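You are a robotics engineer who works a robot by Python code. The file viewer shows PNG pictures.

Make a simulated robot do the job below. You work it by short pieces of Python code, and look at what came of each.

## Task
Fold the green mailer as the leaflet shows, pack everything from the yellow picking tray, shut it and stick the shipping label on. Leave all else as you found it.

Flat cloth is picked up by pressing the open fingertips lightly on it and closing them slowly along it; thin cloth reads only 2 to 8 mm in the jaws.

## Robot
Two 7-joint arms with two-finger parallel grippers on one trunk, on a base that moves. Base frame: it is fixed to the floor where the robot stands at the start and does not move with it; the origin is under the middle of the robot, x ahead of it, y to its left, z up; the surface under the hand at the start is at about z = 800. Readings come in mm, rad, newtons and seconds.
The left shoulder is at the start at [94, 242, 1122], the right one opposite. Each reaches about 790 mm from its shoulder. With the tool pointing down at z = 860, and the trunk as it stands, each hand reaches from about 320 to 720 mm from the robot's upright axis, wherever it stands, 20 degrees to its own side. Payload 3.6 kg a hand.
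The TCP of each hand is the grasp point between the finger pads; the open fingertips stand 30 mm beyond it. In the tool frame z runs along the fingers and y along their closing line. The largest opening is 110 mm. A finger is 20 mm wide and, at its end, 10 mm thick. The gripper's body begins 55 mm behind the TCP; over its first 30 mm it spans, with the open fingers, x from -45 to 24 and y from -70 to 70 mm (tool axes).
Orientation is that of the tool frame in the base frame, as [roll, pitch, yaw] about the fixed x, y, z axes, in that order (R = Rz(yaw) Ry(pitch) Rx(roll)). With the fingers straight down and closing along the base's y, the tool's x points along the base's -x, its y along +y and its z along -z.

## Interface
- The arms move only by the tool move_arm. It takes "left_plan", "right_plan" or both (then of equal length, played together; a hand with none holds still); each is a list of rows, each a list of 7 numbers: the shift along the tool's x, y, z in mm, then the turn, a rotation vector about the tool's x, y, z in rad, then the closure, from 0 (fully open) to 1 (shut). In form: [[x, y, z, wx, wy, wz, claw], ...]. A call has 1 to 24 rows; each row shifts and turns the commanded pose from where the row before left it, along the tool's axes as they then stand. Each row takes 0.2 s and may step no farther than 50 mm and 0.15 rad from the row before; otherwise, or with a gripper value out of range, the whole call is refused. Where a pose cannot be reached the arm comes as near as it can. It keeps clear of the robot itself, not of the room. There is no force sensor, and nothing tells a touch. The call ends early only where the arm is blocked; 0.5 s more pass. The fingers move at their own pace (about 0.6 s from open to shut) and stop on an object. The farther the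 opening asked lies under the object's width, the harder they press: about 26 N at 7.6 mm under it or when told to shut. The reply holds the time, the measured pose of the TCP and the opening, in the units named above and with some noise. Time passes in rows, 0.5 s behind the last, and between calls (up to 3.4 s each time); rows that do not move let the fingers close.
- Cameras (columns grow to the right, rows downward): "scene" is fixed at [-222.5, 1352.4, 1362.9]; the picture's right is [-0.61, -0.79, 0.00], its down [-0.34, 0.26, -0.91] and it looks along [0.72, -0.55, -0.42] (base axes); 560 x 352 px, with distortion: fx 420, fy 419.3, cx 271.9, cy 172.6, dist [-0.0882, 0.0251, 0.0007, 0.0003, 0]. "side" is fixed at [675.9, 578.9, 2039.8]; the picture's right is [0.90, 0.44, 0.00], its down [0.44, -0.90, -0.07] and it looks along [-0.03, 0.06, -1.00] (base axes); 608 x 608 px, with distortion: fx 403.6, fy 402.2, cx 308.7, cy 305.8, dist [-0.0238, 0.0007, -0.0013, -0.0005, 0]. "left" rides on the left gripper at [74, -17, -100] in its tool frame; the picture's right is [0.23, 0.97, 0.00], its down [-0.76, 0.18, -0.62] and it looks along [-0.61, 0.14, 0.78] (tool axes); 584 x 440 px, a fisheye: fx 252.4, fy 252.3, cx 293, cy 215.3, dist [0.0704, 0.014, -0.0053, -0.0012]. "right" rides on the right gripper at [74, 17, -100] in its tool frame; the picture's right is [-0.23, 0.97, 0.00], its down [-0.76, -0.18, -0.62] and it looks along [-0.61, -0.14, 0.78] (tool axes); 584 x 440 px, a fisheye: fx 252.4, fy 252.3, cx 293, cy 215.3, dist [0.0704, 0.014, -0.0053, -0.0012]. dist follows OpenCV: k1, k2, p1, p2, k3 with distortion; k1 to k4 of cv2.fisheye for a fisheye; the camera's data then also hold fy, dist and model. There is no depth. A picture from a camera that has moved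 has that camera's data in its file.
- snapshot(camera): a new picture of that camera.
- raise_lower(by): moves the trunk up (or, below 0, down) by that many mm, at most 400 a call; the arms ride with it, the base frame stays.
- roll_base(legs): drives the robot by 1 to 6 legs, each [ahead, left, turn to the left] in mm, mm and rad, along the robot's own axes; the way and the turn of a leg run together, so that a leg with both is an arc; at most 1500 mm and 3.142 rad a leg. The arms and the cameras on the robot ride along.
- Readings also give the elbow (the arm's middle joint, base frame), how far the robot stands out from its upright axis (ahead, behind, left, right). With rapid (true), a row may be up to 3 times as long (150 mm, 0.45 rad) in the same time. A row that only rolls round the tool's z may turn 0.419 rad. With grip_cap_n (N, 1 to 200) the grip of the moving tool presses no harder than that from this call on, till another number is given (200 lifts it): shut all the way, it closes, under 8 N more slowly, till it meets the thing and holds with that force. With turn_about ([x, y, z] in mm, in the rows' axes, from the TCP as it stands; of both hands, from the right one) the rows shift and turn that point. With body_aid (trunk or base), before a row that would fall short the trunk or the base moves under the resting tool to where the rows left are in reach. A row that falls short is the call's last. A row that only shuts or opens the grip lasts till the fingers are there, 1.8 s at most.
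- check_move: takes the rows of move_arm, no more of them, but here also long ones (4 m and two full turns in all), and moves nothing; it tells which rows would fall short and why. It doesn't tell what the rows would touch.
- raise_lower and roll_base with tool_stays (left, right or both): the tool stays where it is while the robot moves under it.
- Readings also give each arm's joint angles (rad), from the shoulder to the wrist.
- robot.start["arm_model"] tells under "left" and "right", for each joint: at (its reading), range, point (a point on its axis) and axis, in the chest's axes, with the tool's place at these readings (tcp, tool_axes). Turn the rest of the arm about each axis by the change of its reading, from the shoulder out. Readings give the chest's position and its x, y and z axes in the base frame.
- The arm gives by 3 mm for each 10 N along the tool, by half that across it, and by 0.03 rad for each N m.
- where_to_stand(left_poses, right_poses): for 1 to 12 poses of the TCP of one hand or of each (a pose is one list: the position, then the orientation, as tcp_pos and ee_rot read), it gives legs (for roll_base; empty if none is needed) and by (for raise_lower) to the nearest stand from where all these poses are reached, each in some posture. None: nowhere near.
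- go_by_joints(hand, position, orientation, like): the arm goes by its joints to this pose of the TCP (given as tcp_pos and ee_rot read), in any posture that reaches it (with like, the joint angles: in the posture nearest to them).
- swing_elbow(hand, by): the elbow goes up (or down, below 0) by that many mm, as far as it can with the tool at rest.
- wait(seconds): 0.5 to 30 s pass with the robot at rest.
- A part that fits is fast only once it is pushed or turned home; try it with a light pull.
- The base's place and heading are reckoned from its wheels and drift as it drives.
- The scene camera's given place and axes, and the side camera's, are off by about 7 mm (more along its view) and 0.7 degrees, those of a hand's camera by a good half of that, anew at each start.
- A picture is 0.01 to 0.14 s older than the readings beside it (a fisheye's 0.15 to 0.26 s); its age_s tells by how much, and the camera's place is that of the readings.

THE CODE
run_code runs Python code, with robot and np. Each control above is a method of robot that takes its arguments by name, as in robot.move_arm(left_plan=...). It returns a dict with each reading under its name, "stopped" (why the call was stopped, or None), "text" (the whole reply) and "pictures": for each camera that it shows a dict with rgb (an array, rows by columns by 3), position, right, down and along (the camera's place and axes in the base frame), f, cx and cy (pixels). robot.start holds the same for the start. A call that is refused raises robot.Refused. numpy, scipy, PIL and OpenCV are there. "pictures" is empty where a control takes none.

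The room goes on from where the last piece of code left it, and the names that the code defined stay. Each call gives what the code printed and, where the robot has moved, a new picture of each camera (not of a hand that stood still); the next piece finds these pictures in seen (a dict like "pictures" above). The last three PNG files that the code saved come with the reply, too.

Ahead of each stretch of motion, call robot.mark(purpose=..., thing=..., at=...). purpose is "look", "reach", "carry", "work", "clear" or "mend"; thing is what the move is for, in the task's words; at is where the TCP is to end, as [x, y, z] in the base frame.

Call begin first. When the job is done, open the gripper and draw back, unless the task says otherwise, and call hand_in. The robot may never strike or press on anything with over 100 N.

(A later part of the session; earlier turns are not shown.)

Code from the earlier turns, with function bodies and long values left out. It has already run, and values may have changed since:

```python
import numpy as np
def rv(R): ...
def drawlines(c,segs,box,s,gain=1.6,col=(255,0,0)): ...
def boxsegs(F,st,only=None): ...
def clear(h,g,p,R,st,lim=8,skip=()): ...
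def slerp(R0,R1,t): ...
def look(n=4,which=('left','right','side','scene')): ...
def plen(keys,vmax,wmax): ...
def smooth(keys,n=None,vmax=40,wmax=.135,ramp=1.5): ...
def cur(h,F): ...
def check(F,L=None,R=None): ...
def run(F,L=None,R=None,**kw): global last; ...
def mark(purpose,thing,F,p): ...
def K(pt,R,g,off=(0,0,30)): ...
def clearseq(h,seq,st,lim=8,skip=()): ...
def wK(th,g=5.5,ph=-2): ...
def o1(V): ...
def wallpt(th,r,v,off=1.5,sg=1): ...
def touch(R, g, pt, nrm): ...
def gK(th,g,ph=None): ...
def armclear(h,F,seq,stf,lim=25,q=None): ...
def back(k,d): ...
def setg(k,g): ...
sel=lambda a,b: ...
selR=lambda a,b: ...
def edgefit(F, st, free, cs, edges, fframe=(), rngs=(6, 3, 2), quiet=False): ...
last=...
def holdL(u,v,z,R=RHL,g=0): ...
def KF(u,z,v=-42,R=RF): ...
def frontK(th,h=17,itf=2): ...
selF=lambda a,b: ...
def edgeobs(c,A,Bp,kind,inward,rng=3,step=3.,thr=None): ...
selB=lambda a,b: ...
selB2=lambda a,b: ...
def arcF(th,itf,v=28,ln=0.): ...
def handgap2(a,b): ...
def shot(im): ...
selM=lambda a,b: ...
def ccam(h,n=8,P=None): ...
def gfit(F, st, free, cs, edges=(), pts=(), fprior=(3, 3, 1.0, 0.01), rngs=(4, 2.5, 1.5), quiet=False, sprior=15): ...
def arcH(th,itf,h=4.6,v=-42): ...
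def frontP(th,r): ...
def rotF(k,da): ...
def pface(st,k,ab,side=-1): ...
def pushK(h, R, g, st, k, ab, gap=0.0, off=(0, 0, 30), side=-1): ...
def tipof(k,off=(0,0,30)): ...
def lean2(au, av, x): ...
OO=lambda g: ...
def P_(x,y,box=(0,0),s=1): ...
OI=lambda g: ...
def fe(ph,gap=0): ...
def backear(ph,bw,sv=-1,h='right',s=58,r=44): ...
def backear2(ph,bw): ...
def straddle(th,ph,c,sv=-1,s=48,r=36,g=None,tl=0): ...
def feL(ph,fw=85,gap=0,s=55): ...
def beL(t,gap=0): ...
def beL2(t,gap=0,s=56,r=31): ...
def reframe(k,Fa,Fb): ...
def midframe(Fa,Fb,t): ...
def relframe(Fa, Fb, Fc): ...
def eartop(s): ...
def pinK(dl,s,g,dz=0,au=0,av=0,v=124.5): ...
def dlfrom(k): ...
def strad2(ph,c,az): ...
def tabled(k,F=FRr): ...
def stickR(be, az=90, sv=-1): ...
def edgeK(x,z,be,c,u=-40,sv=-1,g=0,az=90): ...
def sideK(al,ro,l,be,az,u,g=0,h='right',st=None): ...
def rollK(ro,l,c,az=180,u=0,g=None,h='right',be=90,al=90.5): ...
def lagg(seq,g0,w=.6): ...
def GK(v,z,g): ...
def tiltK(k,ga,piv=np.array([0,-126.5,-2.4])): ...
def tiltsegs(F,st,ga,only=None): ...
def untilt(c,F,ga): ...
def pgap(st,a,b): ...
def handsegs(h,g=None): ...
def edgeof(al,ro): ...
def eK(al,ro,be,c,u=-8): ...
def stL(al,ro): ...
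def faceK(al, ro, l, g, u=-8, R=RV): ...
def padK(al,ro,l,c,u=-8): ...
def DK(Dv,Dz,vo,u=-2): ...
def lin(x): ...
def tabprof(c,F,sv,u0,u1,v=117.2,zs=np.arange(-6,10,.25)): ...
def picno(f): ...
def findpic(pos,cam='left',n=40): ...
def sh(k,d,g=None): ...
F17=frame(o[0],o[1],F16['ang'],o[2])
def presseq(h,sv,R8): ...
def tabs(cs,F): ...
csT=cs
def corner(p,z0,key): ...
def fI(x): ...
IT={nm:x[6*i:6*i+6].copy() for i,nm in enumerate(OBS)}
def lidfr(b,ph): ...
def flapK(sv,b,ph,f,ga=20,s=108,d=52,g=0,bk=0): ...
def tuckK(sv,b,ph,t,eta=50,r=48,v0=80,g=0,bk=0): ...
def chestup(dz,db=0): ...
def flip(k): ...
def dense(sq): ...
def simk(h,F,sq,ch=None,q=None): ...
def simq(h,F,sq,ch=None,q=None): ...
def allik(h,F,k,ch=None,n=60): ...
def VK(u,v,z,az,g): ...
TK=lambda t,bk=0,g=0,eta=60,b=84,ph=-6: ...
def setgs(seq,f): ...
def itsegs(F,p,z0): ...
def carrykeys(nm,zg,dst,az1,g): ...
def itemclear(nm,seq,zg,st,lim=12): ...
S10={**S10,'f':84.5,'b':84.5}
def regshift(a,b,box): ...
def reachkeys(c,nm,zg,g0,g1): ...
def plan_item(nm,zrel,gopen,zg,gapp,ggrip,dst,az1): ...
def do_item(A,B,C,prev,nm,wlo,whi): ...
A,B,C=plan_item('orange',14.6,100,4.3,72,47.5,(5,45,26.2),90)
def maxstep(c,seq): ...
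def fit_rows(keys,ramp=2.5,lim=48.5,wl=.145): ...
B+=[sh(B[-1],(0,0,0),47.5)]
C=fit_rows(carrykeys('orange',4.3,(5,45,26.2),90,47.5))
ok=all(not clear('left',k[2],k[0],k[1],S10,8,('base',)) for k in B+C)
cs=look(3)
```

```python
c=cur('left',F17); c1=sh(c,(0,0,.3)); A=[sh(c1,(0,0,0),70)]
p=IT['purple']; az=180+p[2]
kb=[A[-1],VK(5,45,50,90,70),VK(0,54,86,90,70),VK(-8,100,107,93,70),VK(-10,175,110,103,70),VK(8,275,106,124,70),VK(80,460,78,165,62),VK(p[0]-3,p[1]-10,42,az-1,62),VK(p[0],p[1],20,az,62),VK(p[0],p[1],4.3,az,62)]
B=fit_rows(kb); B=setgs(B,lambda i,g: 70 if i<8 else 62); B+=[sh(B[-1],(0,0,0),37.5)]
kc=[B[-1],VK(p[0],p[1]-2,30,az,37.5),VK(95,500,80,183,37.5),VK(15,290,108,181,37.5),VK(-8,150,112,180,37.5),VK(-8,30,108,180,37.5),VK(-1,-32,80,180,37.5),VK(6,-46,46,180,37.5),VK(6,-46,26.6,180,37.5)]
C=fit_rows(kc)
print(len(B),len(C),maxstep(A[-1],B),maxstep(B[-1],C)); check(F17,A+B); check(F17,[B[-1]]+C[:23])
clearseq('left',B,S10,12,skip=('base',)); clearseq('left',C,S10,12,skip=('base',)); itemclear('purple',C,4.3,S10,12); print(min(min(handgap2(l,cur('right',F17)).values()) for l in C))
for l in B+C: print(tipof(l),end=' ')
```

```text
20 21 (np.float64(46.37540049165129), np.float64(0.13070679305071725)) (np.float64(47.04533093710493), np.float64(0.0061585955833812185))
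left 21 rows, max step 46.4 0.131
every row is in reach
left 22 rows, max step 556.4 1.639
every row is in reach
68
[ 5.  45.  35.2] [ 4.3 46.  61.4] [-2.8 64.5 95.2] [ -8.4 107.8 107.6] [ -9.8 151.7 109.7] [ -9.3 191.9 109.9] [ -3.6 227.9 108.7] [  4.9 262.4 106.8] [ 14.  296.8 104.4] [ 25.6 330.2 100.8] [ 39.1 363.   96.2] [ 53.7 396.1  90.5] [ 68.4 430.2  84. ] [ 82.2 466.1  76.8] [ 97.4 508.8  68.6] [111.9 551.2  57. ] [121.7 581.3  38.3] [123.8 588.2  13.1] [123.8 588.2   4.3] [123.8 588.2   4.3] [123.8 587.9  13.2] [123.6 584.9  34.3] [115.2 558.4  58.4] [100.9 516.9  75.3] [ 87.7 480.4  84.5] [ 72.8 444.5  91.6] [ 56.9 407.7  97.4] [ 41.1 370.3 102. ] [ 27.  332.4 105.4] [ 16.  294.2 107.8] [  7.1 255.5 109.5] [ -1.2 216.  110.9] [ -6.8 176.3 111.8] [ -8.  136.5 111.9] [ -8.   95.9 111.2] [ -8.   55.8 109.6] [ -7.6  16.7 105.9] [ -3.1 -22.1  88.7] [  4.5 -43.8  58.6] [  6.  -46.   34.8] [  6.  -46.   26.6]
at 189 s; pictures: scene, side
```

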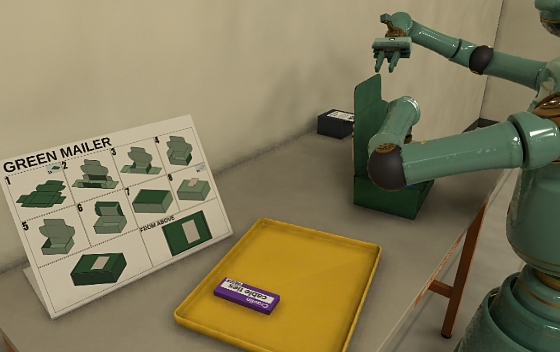

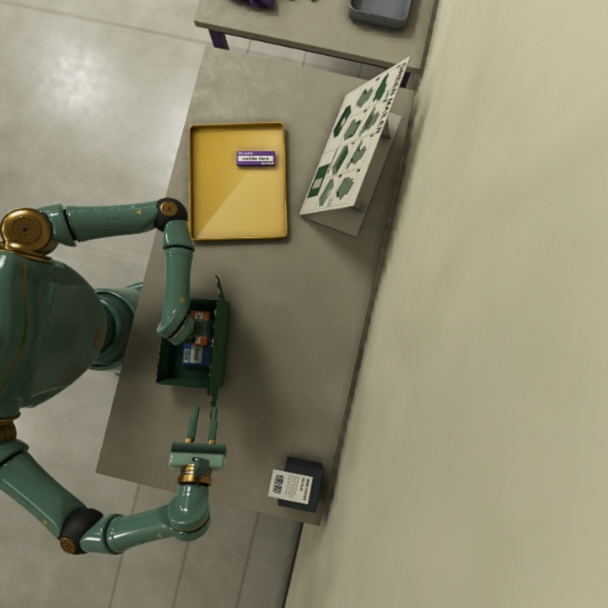

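```python
A=A+[A[-1]]
do_item(A,B,C,'bin labels','cable ties',39.5,46.5)
cs=look(5)
shot(drawlines(cs['left'],[],(100,0,584,280),4,gain=2.5))
```

```text
left tip [ 5.4 44.8 27. ] err [ 0.3 -0.1  0.5] [-0.3 -0.1  0.2] gap 70.5 q [ 1.39  0.5  -1.35  1.92  1.97 -2.1   0.62] elb [-51. 329. 216.]
right tip [ 113.  -132.8  314.8] err [-1.5  0.8 -1.3] [0.2 0.1 0. ] gap 29.5 q [ 1.78  0.57 -1.2   1.19 -1.29  1.7  -1.46] elb [-130. -425.  331.]
t 189.3 chest [32.0, 273.2, 1126.3]
left tip [122.  588.3   5.1] err [-1.6  0.2  0.8] [-0.   0.2  0.2] gap 43.6 q [ 1.38  1.08 -1.19  0.7   1.97 -1.74  0.31] elb [-141.  476.  266.]
right tip [ 113.  -132.5  314.7] err [-1.5  1.1 -1.3] [0.  0.1 0.1] gap 29.5 q [ 1.78  0.57 -1.2   1.19 -1.29  1.7  -1.46] elb [-130. -425.  331.]
t 194.3 chest [31.8, 273.4, 1126.6]
left tip [  5.6 -45.8  27.5] err [-0.3  0.3  0.9] [-0.   0.1  0.4] gap 43.6 q [ 1.53  0.23 -1.51  1.67  1.96 -1.94  2.19] elb [-28. 241. 248.]
right tip [ 112.9 -133.   314.8] err [-1.7  0.7 -1.2] [0.  0.1 0.1] gap 29.5 q [ 1.78  0.57 -1.2   1.19 -1.29  1.69 -1.46] elb [-131. -423.  330.]
t 199.0 chest [32.3, 273.0, 1127.1]
at 199 s; pictures: scene, left, side, p211.png
```

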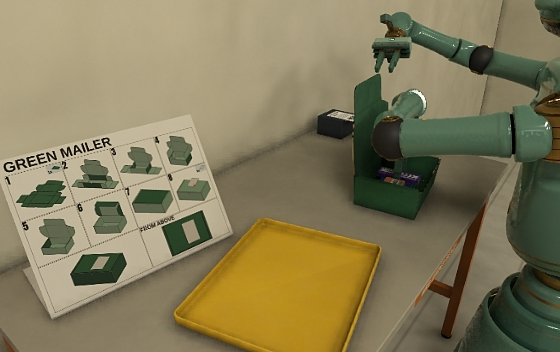

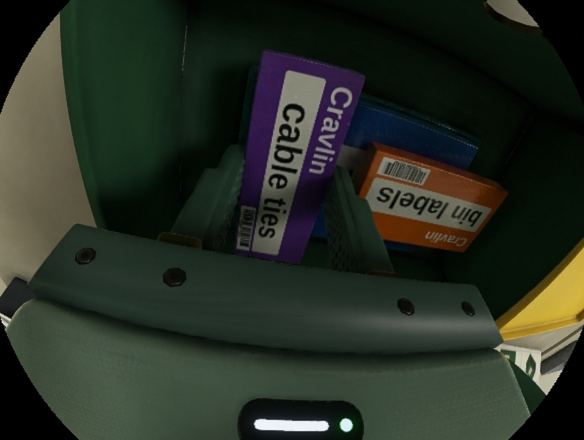

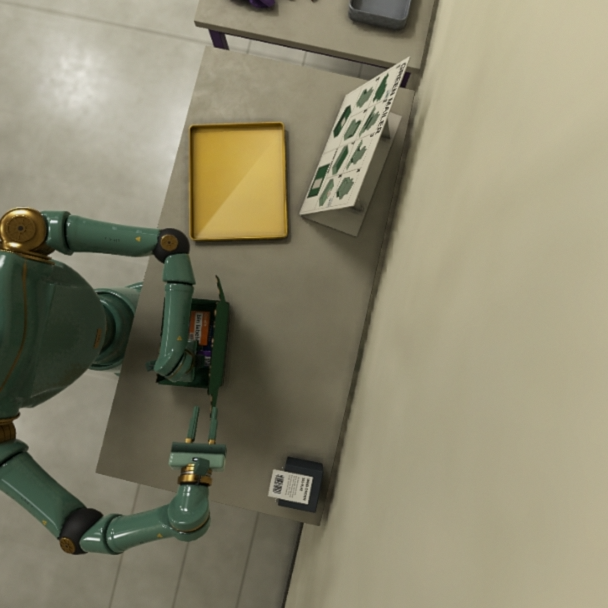

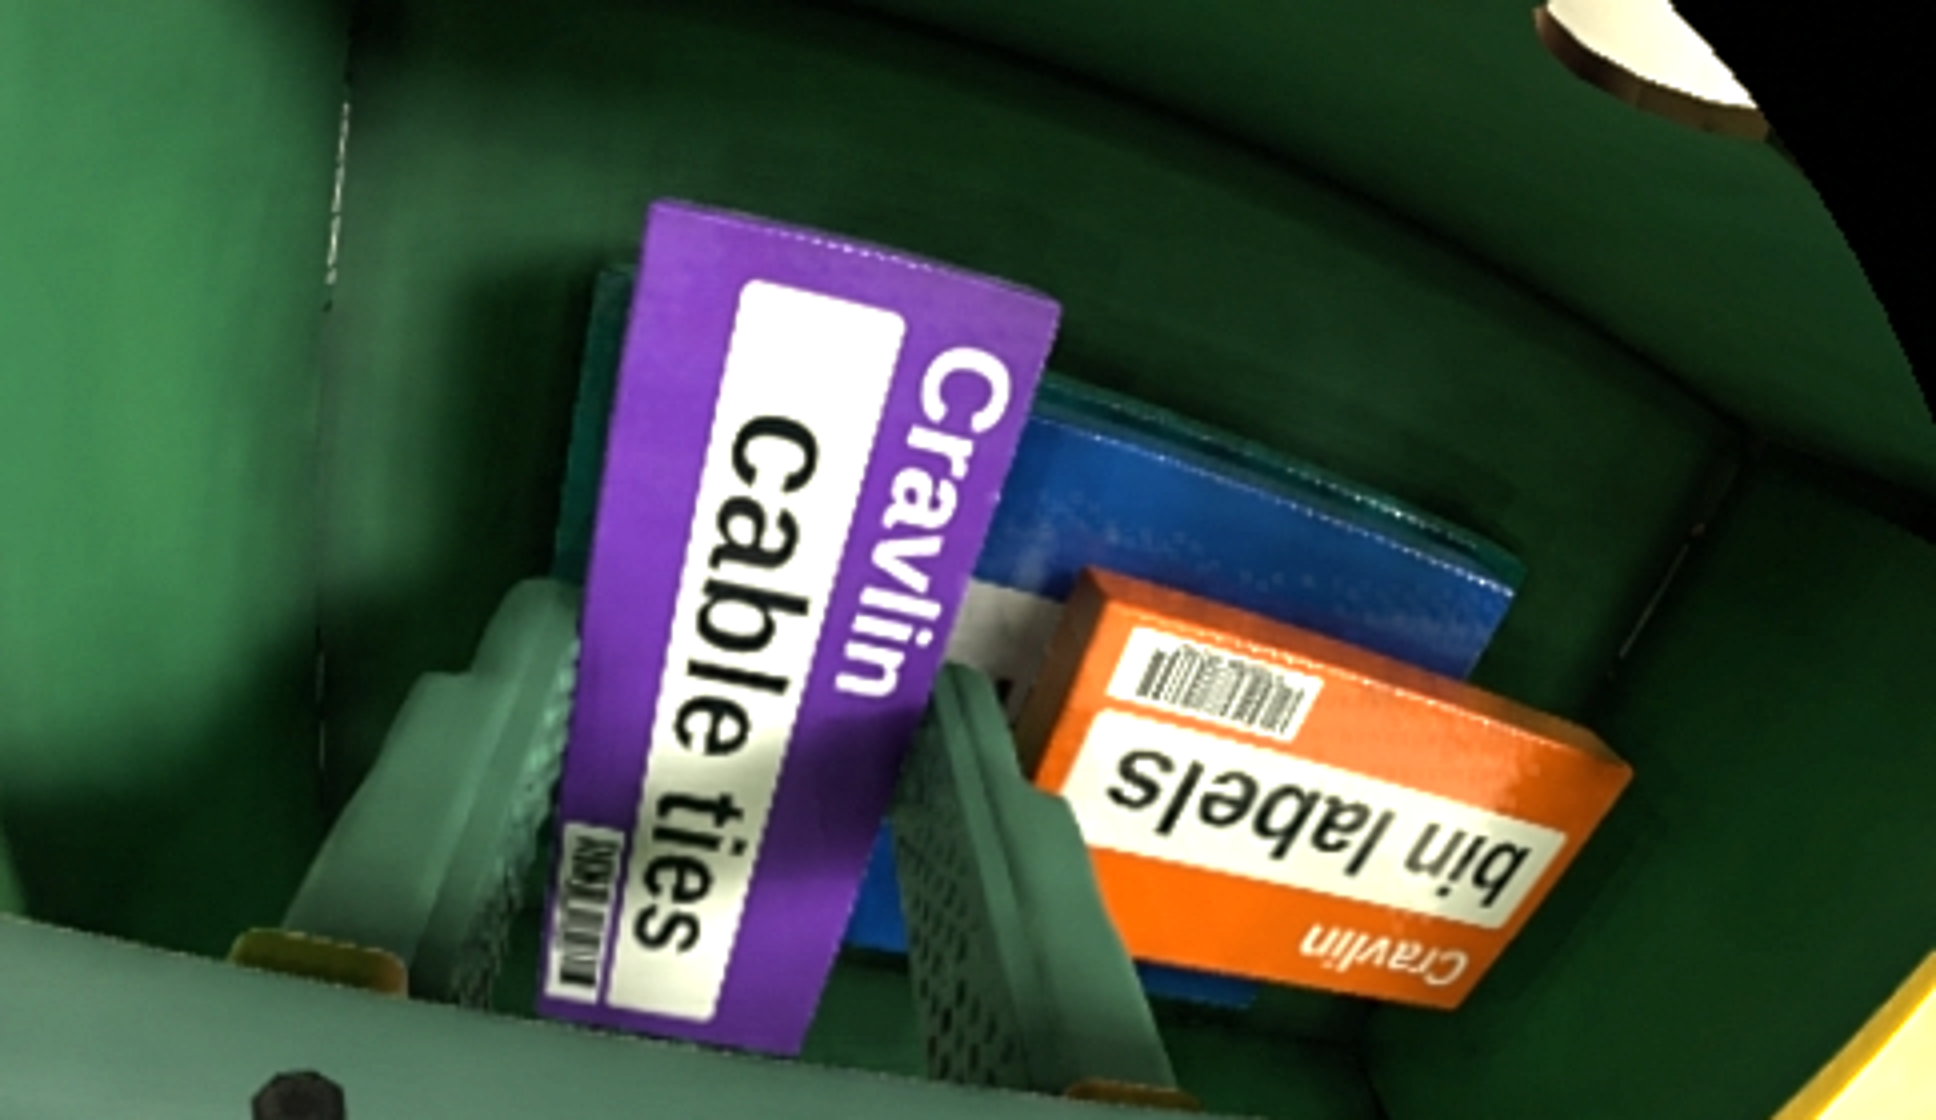

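```python
on=['lid','t','fR','fL','f','aL','aR']
shot(np.hstack([drawlines(cs['right'],[],(200,0,350,270),5,gain=1.8),drawlines(cs['right'],boxsegs(F17,S10,on),(200,0,350,270),5,gain=1.8)]))
shot(np.hstack([drawlines(cs['side'],[],(145,268,245,425),8,gain=1.8),drawlines(cs['side'],boxsegs(F17,S10,on),(145,268,245,425),8,gain=1.8)]))
shot(np.hstack([drawlines(cs['scene'],[],(345,65,450,225),7,gain=1.5),drawlines(cs['scene'],boxsegs(F17,S10,on),(345,65,450,225),7,gain=1.5)]))
```

```text
at 199 s; pictures: p212.png, p213.png, p214.png
```

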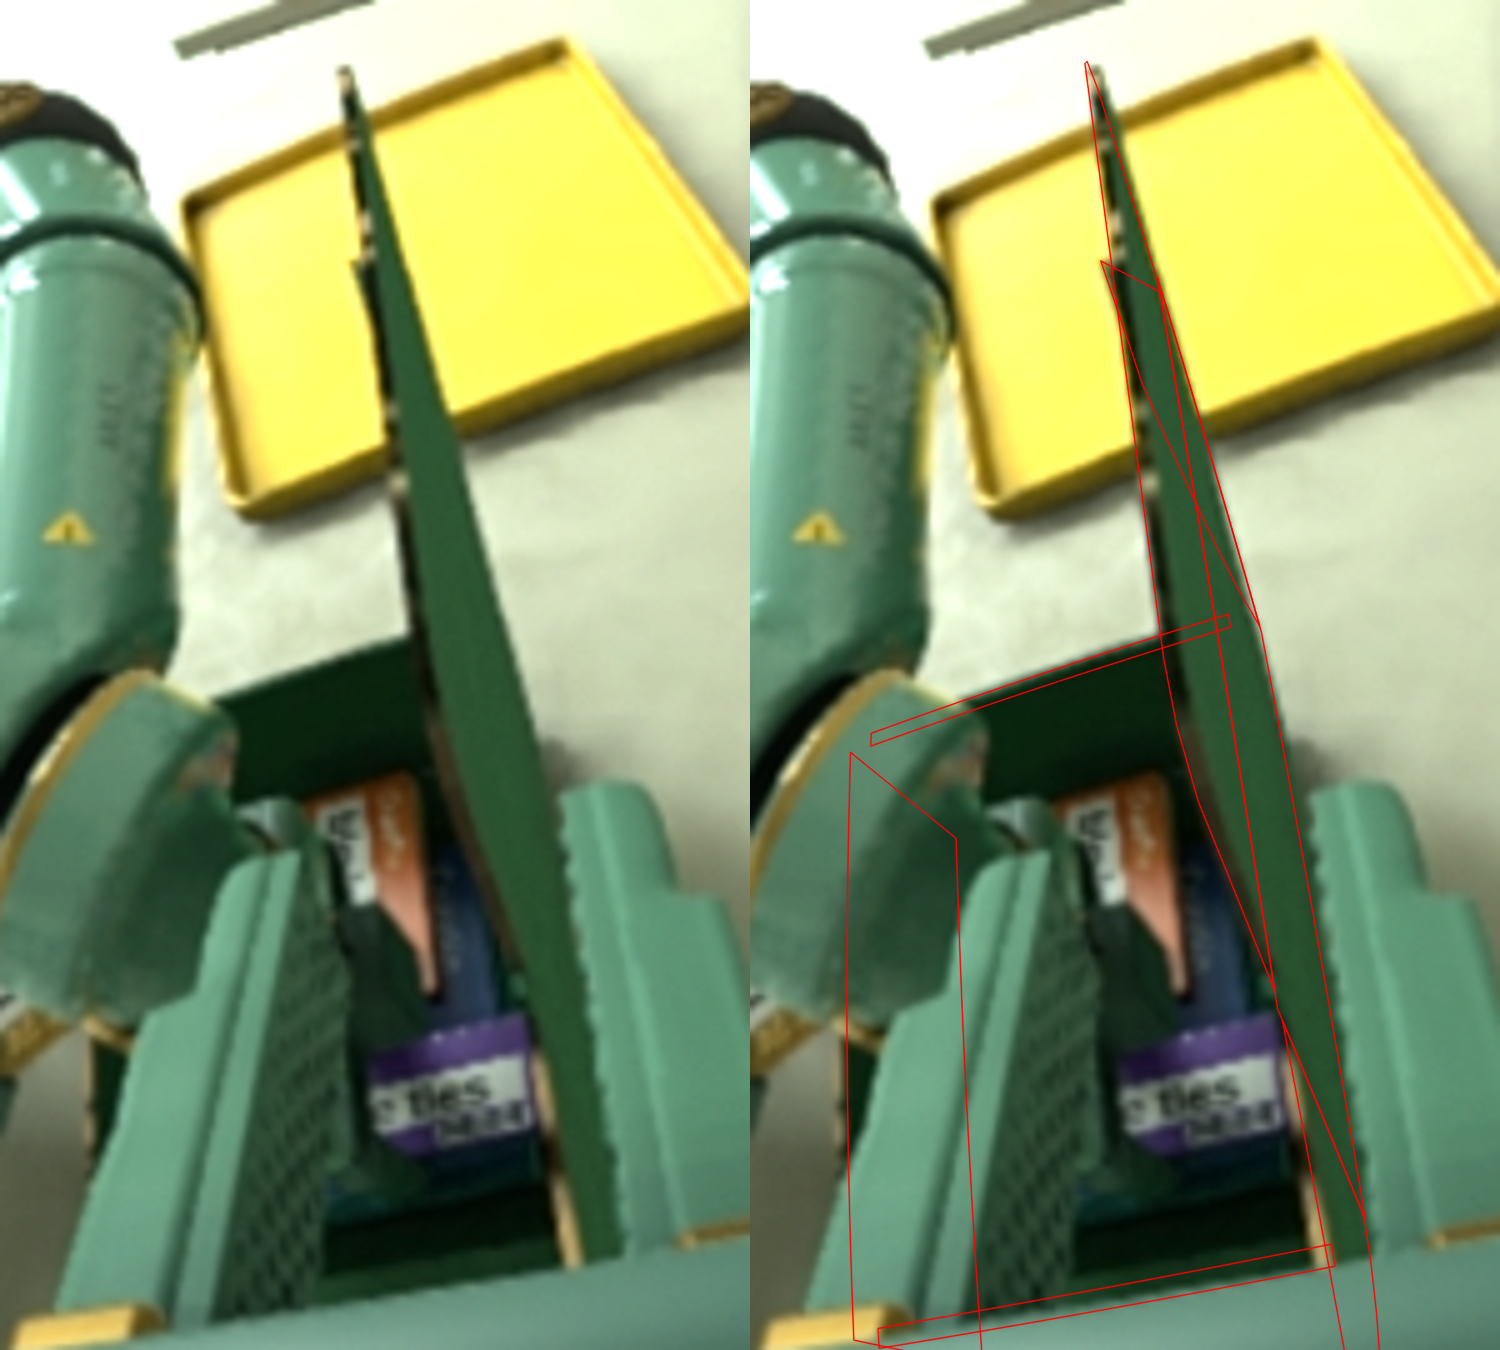

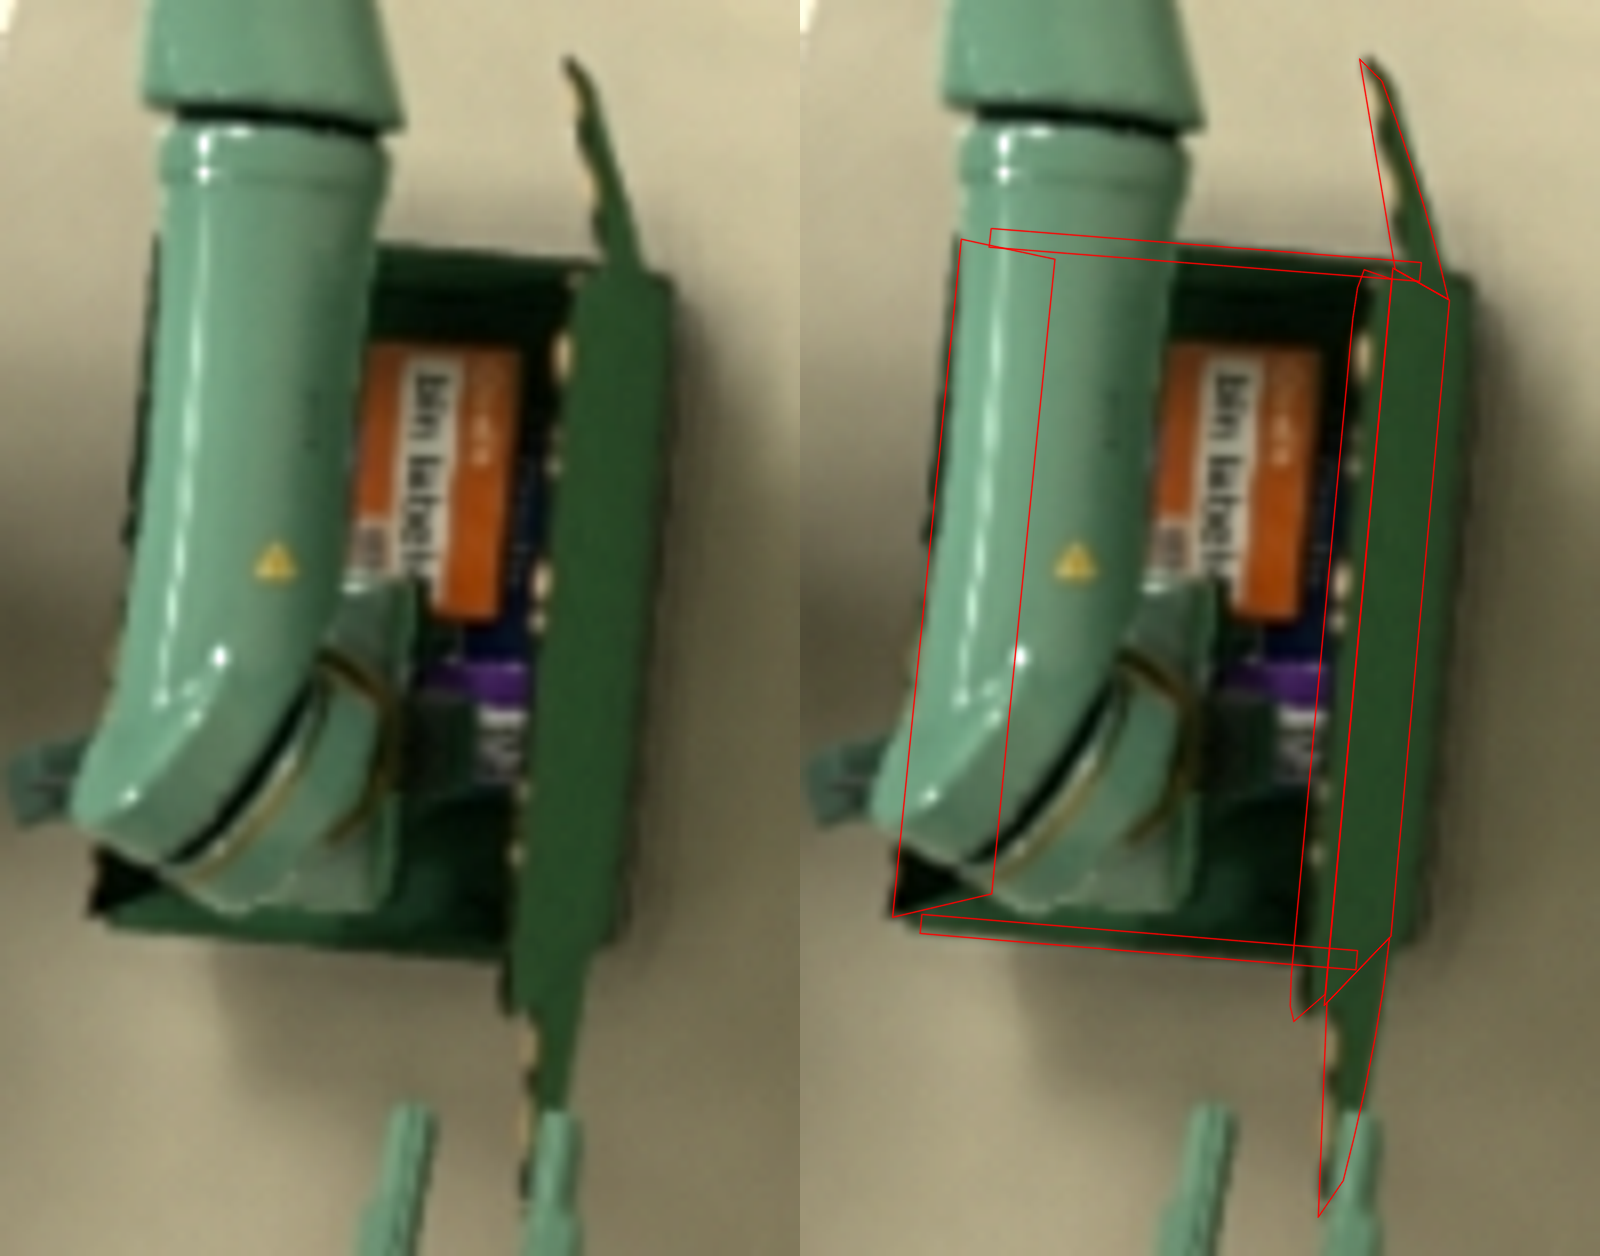

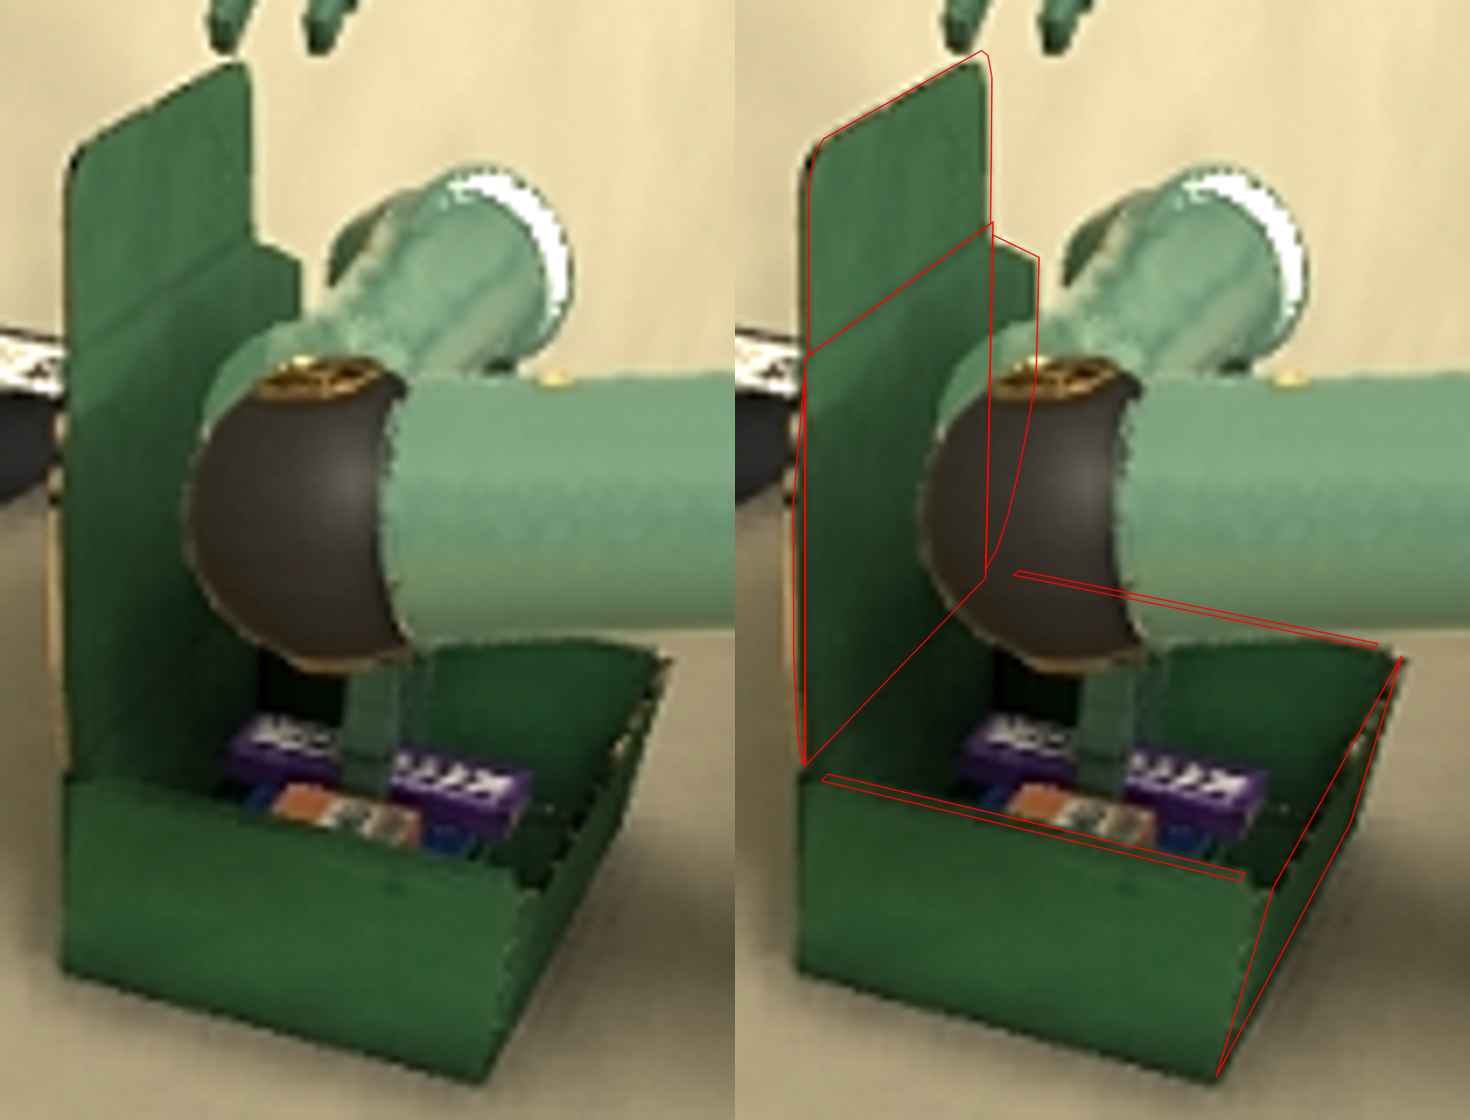

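```python
bb,p0=84.3,-5.7
S10={**S10,'b':bb,'fL':16,'fR':0}
TK=lambda t,bk=0,g=0: flip(tuckK(-1,bb,p0,t,eta=60,r=46,bk=bk,g=g))
FLK=lambda b,ph,f,g=0,bk=0: flapK(1,b,ph,f,ga=20,d=55,s=107,g=g,bk=bk)
FRK=lambda b,ph,f,g=0,bk=0: flip(flapK(-1,b,ph,f,ga=10,d=55,s=107,g=g,bk=bk))
c=cur('left',F17); A=[sh(c,(0,0,.5),53)]*2
kl=[A[-1],VK(6,-46,48,180,53),VK(1,-30,98,180,53),K([-5,55,150],stickR(87,168,1),45),K([15,155,212],stickR(78,136,1),36),K([55,184,240],stickR(72,113,1),30),FLK(bb,p0,16,30,42),FLK(bb,p0,16,30,0)]
L9=fit_rows(kl,ramp=2); L9=setgs(L9,lambda i,g: 53 if i<4 else max(30,53-8*(i-3))); n=len(L9)
R9=[cur('right',F17)]*(n-5)+smooth([cur('right',F17),TK(0,30,30),TK(0,0,30)],n=5,ramp=1.5)
L9+=[sh(L9[-1],(0,0,0),0)]; R9+=[sh(R9[-1],(0,0,0),0)]
for l,r in zip(L9,R9): print(tipof(l),l[2],tipof(r),r[2])
check(F17,A+L9,[cur('right',F17)]*2+R9); clearseq('left',L9[:-1],S10,12,skip=('base',)); clearseq('right',R9[:-1],S10,12); armclear('left',F17,L9,S10); print(min(min(handgap2(l,r).values()) for l,r in zip(L9,R9)))
ts=[4,13,21,29,37,45,53,61,69,76,81,82,79,72,64,56,48,41,37]
for t in (0,40,82): k=TK(t); print(t,tipof(k),clear('right',0,k[0],k[1],{**S10,'t':t},12,('t',)),clear('left',0,L9[-1][0],L9[-1][1],{**S10,'t':t},25,('fL',)))
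```

```text
[  6.  -46.   38.3] 53.0 [ 114.6 -133.7  316. ] 30.0
[  4.3 -41.7  72.1] 53.0 [ 114.6 -133.7  316. ] 30.0
[ -0.2 -21.5 108.1] 53.0 [ 114.6 -133.7  316. ] 30.0
[ -3.5  18.6 132.1] 53.0 [ 114.6 -133.7  316. ] 30.0
[ -5.   57.2 151.3] 45.0 [ 114.6 -133.7  316. ] 30.0
[ -3.   85.8 168.4] 37.0 [ 114.6 -133.7  316. ] 30.0
[  1.2 112.  183.8] 30.0 [ 114.6 -133.7  316. ] 30.0
[  7.  134.6 197.6] 30.0 [ 114.6 -133.7  316. ] 30.0
[ 13.6 152.2 209.7] 30.0 [ 114.6 -133.7  316. ] 30.0
[ 21.6 165.8 221.5] 30.0 [ 114.6 -133.7  316. ] 30.0
[ 33.2 177.8 232.9] 30.0 [ 113.9 -129.   312.8] 30.0
[ 49.6 183.9 239.6] 30.0 [ 112.  -114.6  303.5] 30.0
[ 84.4 181.  227.8] 30.0 [110.7 -99.9 294.6] 30.0
[ 84.8 171.8 200. ] 30.0 [109.8 -85.  286.1] 30.0
[ 84.8 166.9 186.8] 30.0 [109.7 -80.  283.3] 30.0
[ 84.8 166.9 186.8] 0 [109.7 -80.  283.3] 0
left 18 rows, max step 47.4 0.136
right 18 rows, max step 17.2 0.003
every row is in reach
65
0 [109.7 -80.  283.3] [] []
40 [ 79.2 -80.  275.5] [] []
82 [ 60.4 -80.  248.4] [] []
at 199 s; pictures: scene, side
```

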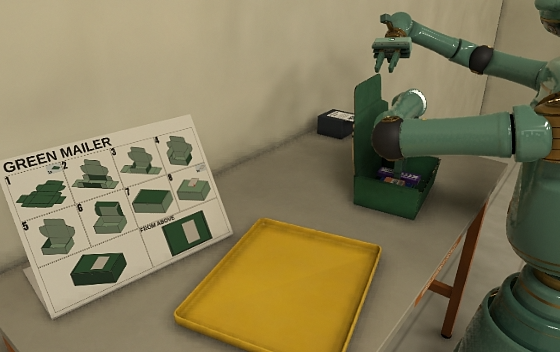

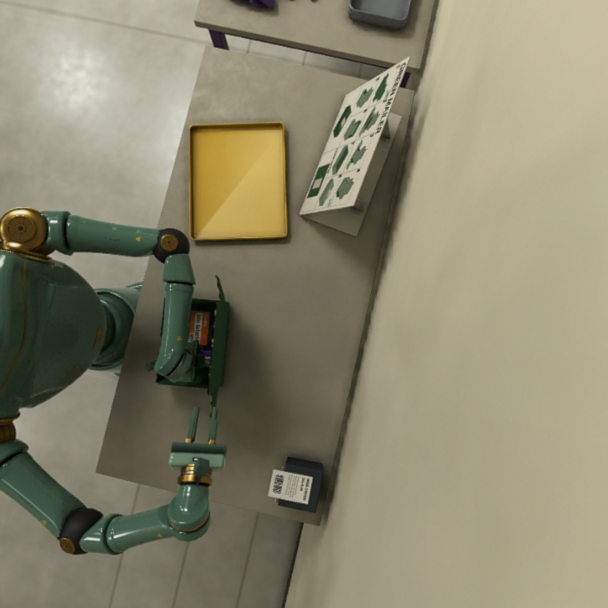

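```python
mark('clear','cable ties',F17,A[-1][0])
if not run(F17,A):
    mark('reach','lid flap and tuck of the green mailer',F17,R9[-1][0]); run(F17,L9,R9)
cs=look(3)
shot(drawlines(cs['left'],boxsegs(F17,S10,['lid','t','fL','aL','f']),(0,0,584,300),3,gain=1.8))
```

```text
left tip [  6.8 -45.7  27.5] err [1.  0.4 0.4] [-0.2  0.3 -0.2] gap 53.6 q [ 1.53  0.23 -1.51  1.67  1.96 -1.94  2.18] elb [-28. 241. 248.]
right tip [ 113.  -132.9  314.7] err [-1.5  0.8 -1.3] [0.  0.1 0.1] gap 29.5 q [ 1.78  0.57 -1.2   1.19 -1.29  1.69 -1.46] elb [-131. -423.  330.]
t 199.7 chest [32.5, 273.1, 1127.0]
left tip [ 84.  167.7 187.7] err [-0.7  0.9  0.9] [-0.2  0.1 -0.1] gap 2.3 q [ 1.39  0.82 -0.78  1.78  2.44 -2.3   0.56] elb [-92. 423. 255.]
right tip [109.7 -78.8 281.8] err [ 0.2  1.3 -1.4] [-0.1  0.2  0.2] gap 2.4 q [ 1.7   0.52 -1.19  1.3  -1.31  1.52 -1.33] elb [-123. -410.  308.]
t 203.6 chest [32.9, 273.2, 1125.9]
at 204 s; pictures: scene, right, left, side, p215.png
```

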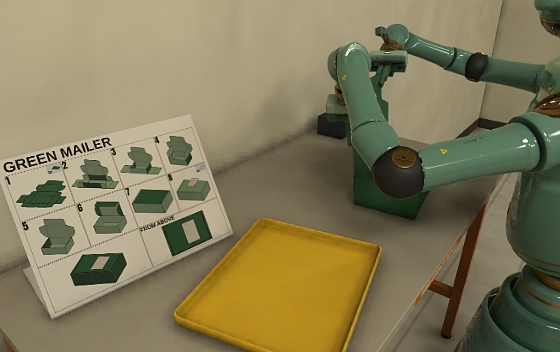

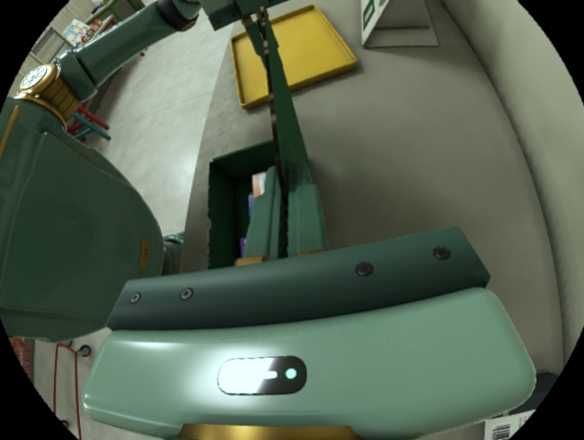

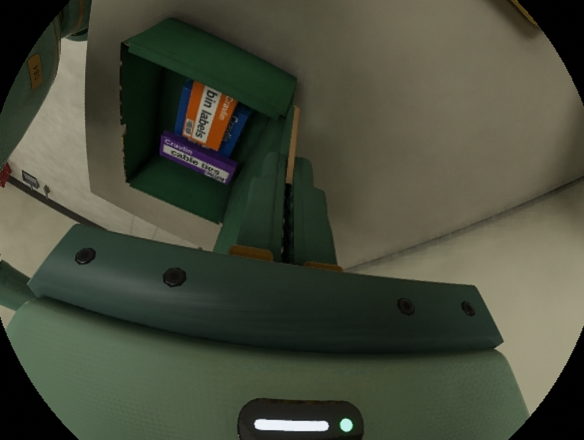

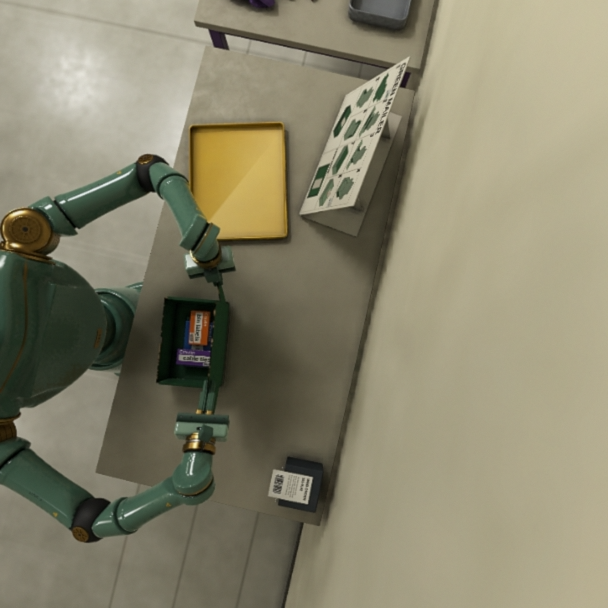

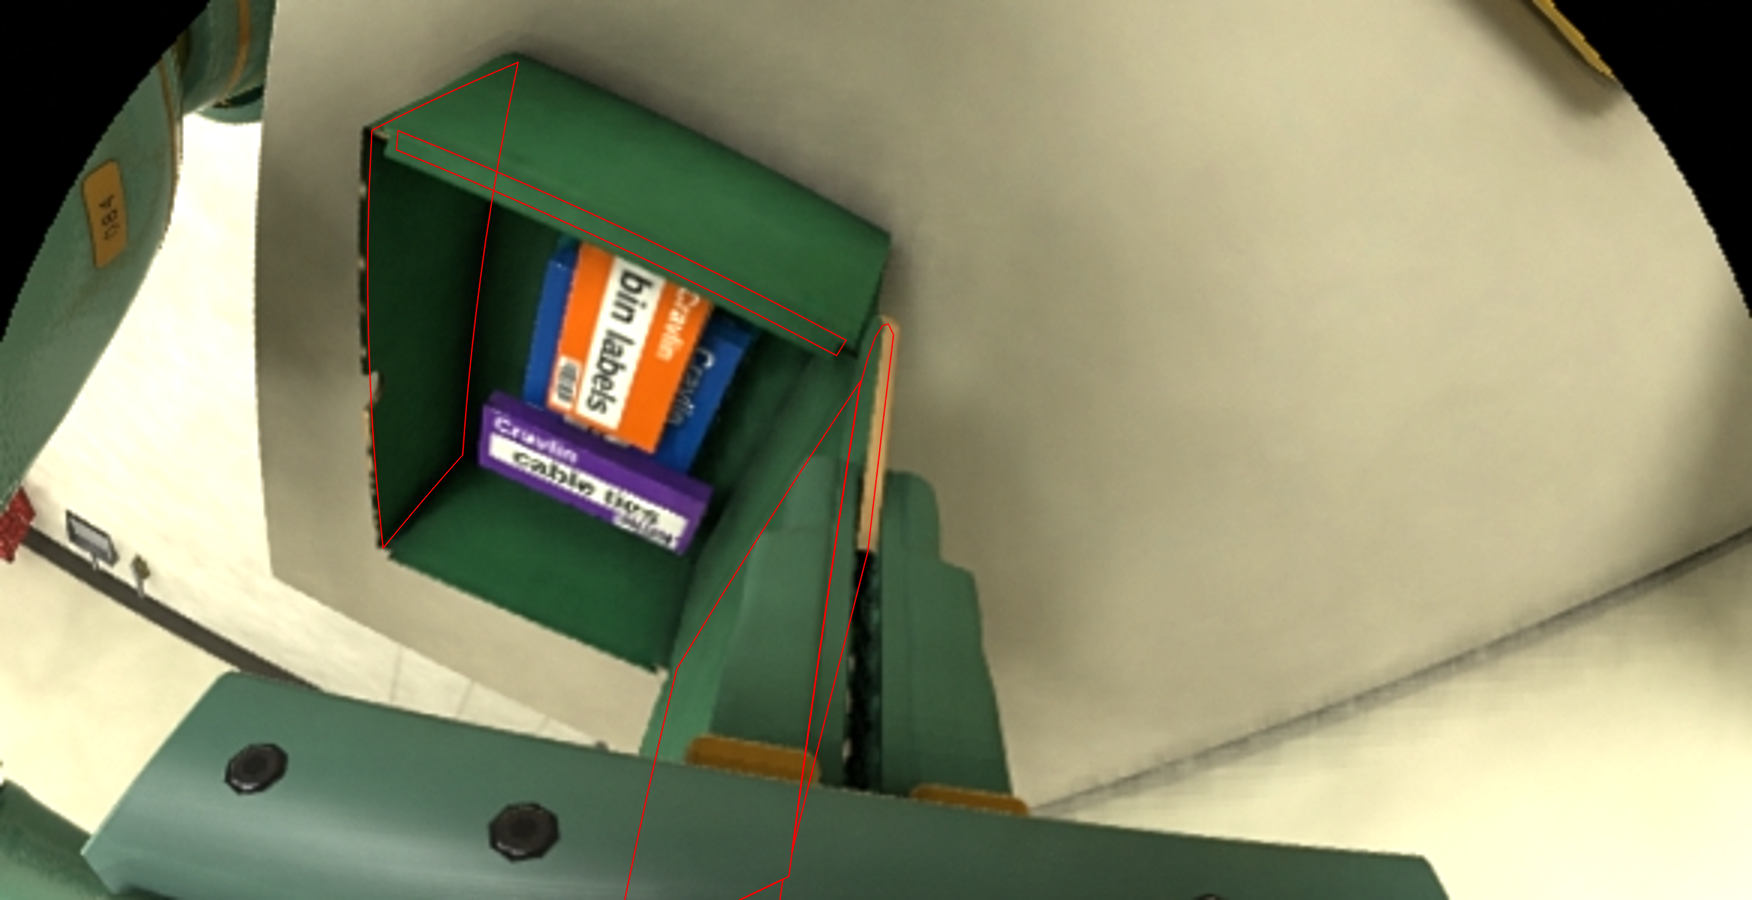

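```python
ts=[3,10,18,26,34,42,50,58,66,74,80,83,83,80,73,65,57,49,42,38]
R10=[TK(t) for t in ts]
kr=[TK(38,0,26),TK(37,42,26),K([88,-160,268],slerp(TK(37)[1],FRK(bb,p0,0)[1],.6),28),FRK(bb,p0,0,30,42),FRK(bb,p0,0,30,0)]
R11=fit_rows(kr,ramp=1.5); R11=setgs(R11,lambda i,g: 28)
check(F17,None,R10); check(F17,None,[TK(83),TK(38)]+R11)
for t in (28,40): print(t); clearseq('right',R11,{**S10,'t':t},9)
for r in R11: print(tipof(r),end=' ')
```

```text
right 20 rows, max step 8.5 0.14
every row is in reach
right 13 rows, max step 80.8 1.449
every row is in reach
28
right 0 ['t:tip+:1']
40
[ 75.7 -95.7 285. ] [  70.4 -122.3  293.2] [  72.7 -134.7  288.6] [  76.8 -144.3  283. ] [  81.9 -151.9  276.6] [  86.8 -158.3  269.9] [  92.2 -164.4  262.3] [  99.6 -170.1  250.9] [ 104.1 -174.8  234.6] [ 102.1 -172.5  202.8] [  99.9 -169.   185.3]
at 204 s; pictures: scene, side
```

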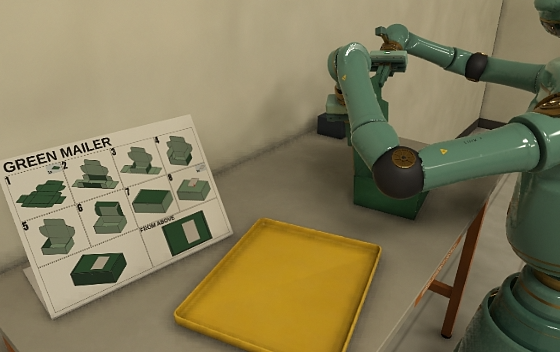

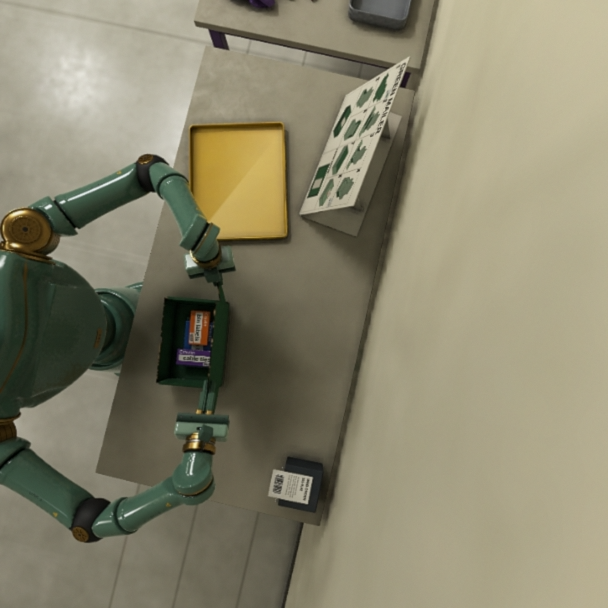

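```python
mark('work','lid tuck of the green mailer',F17,TK(38)[0])
run(F17,None,R10+[TK(38,0,28)])
cs=look(3)
s={**S10,'t':36}
shot(np.hstack([drawlines(cs['right'],[],(130,0,430,280),3,gain=1.8),drawlines(cs['right'],boxsegs(F17,s,['lid','t','fR','f','aL','aR']),(130,0,430,280),3,gain=1.8)]))
shot(drawlines(cs['left'],boxsegs(F17,s,['lid','t','fL','aL','f']),(0,0,400,300),4,gain=1.8))
```

```text
left tip [ 84.  167.4 187.7] err [-0.7  0.6  0.9] [-0.2  0.  -0.1] gap 2.3 q [ 1.39  0.82 -0.78  1.78  2.44 -2.3   0.56] elb [-91. 423. 255.]
right tip [ 79.1 -80.  274.6] err [-1.2 -0.1 -1.9] [0.2 0.1 0.2] gap 28.1 q [ 1.52  0.74 -1.06  1.83 -1.5   1.02 -1.37] elb [-173. -466.  270.]
t 208.1 chest [32.9, 272.9, 1125.8]
at 208 s; pictures: scene, right, side, p216.png, p217.png
```

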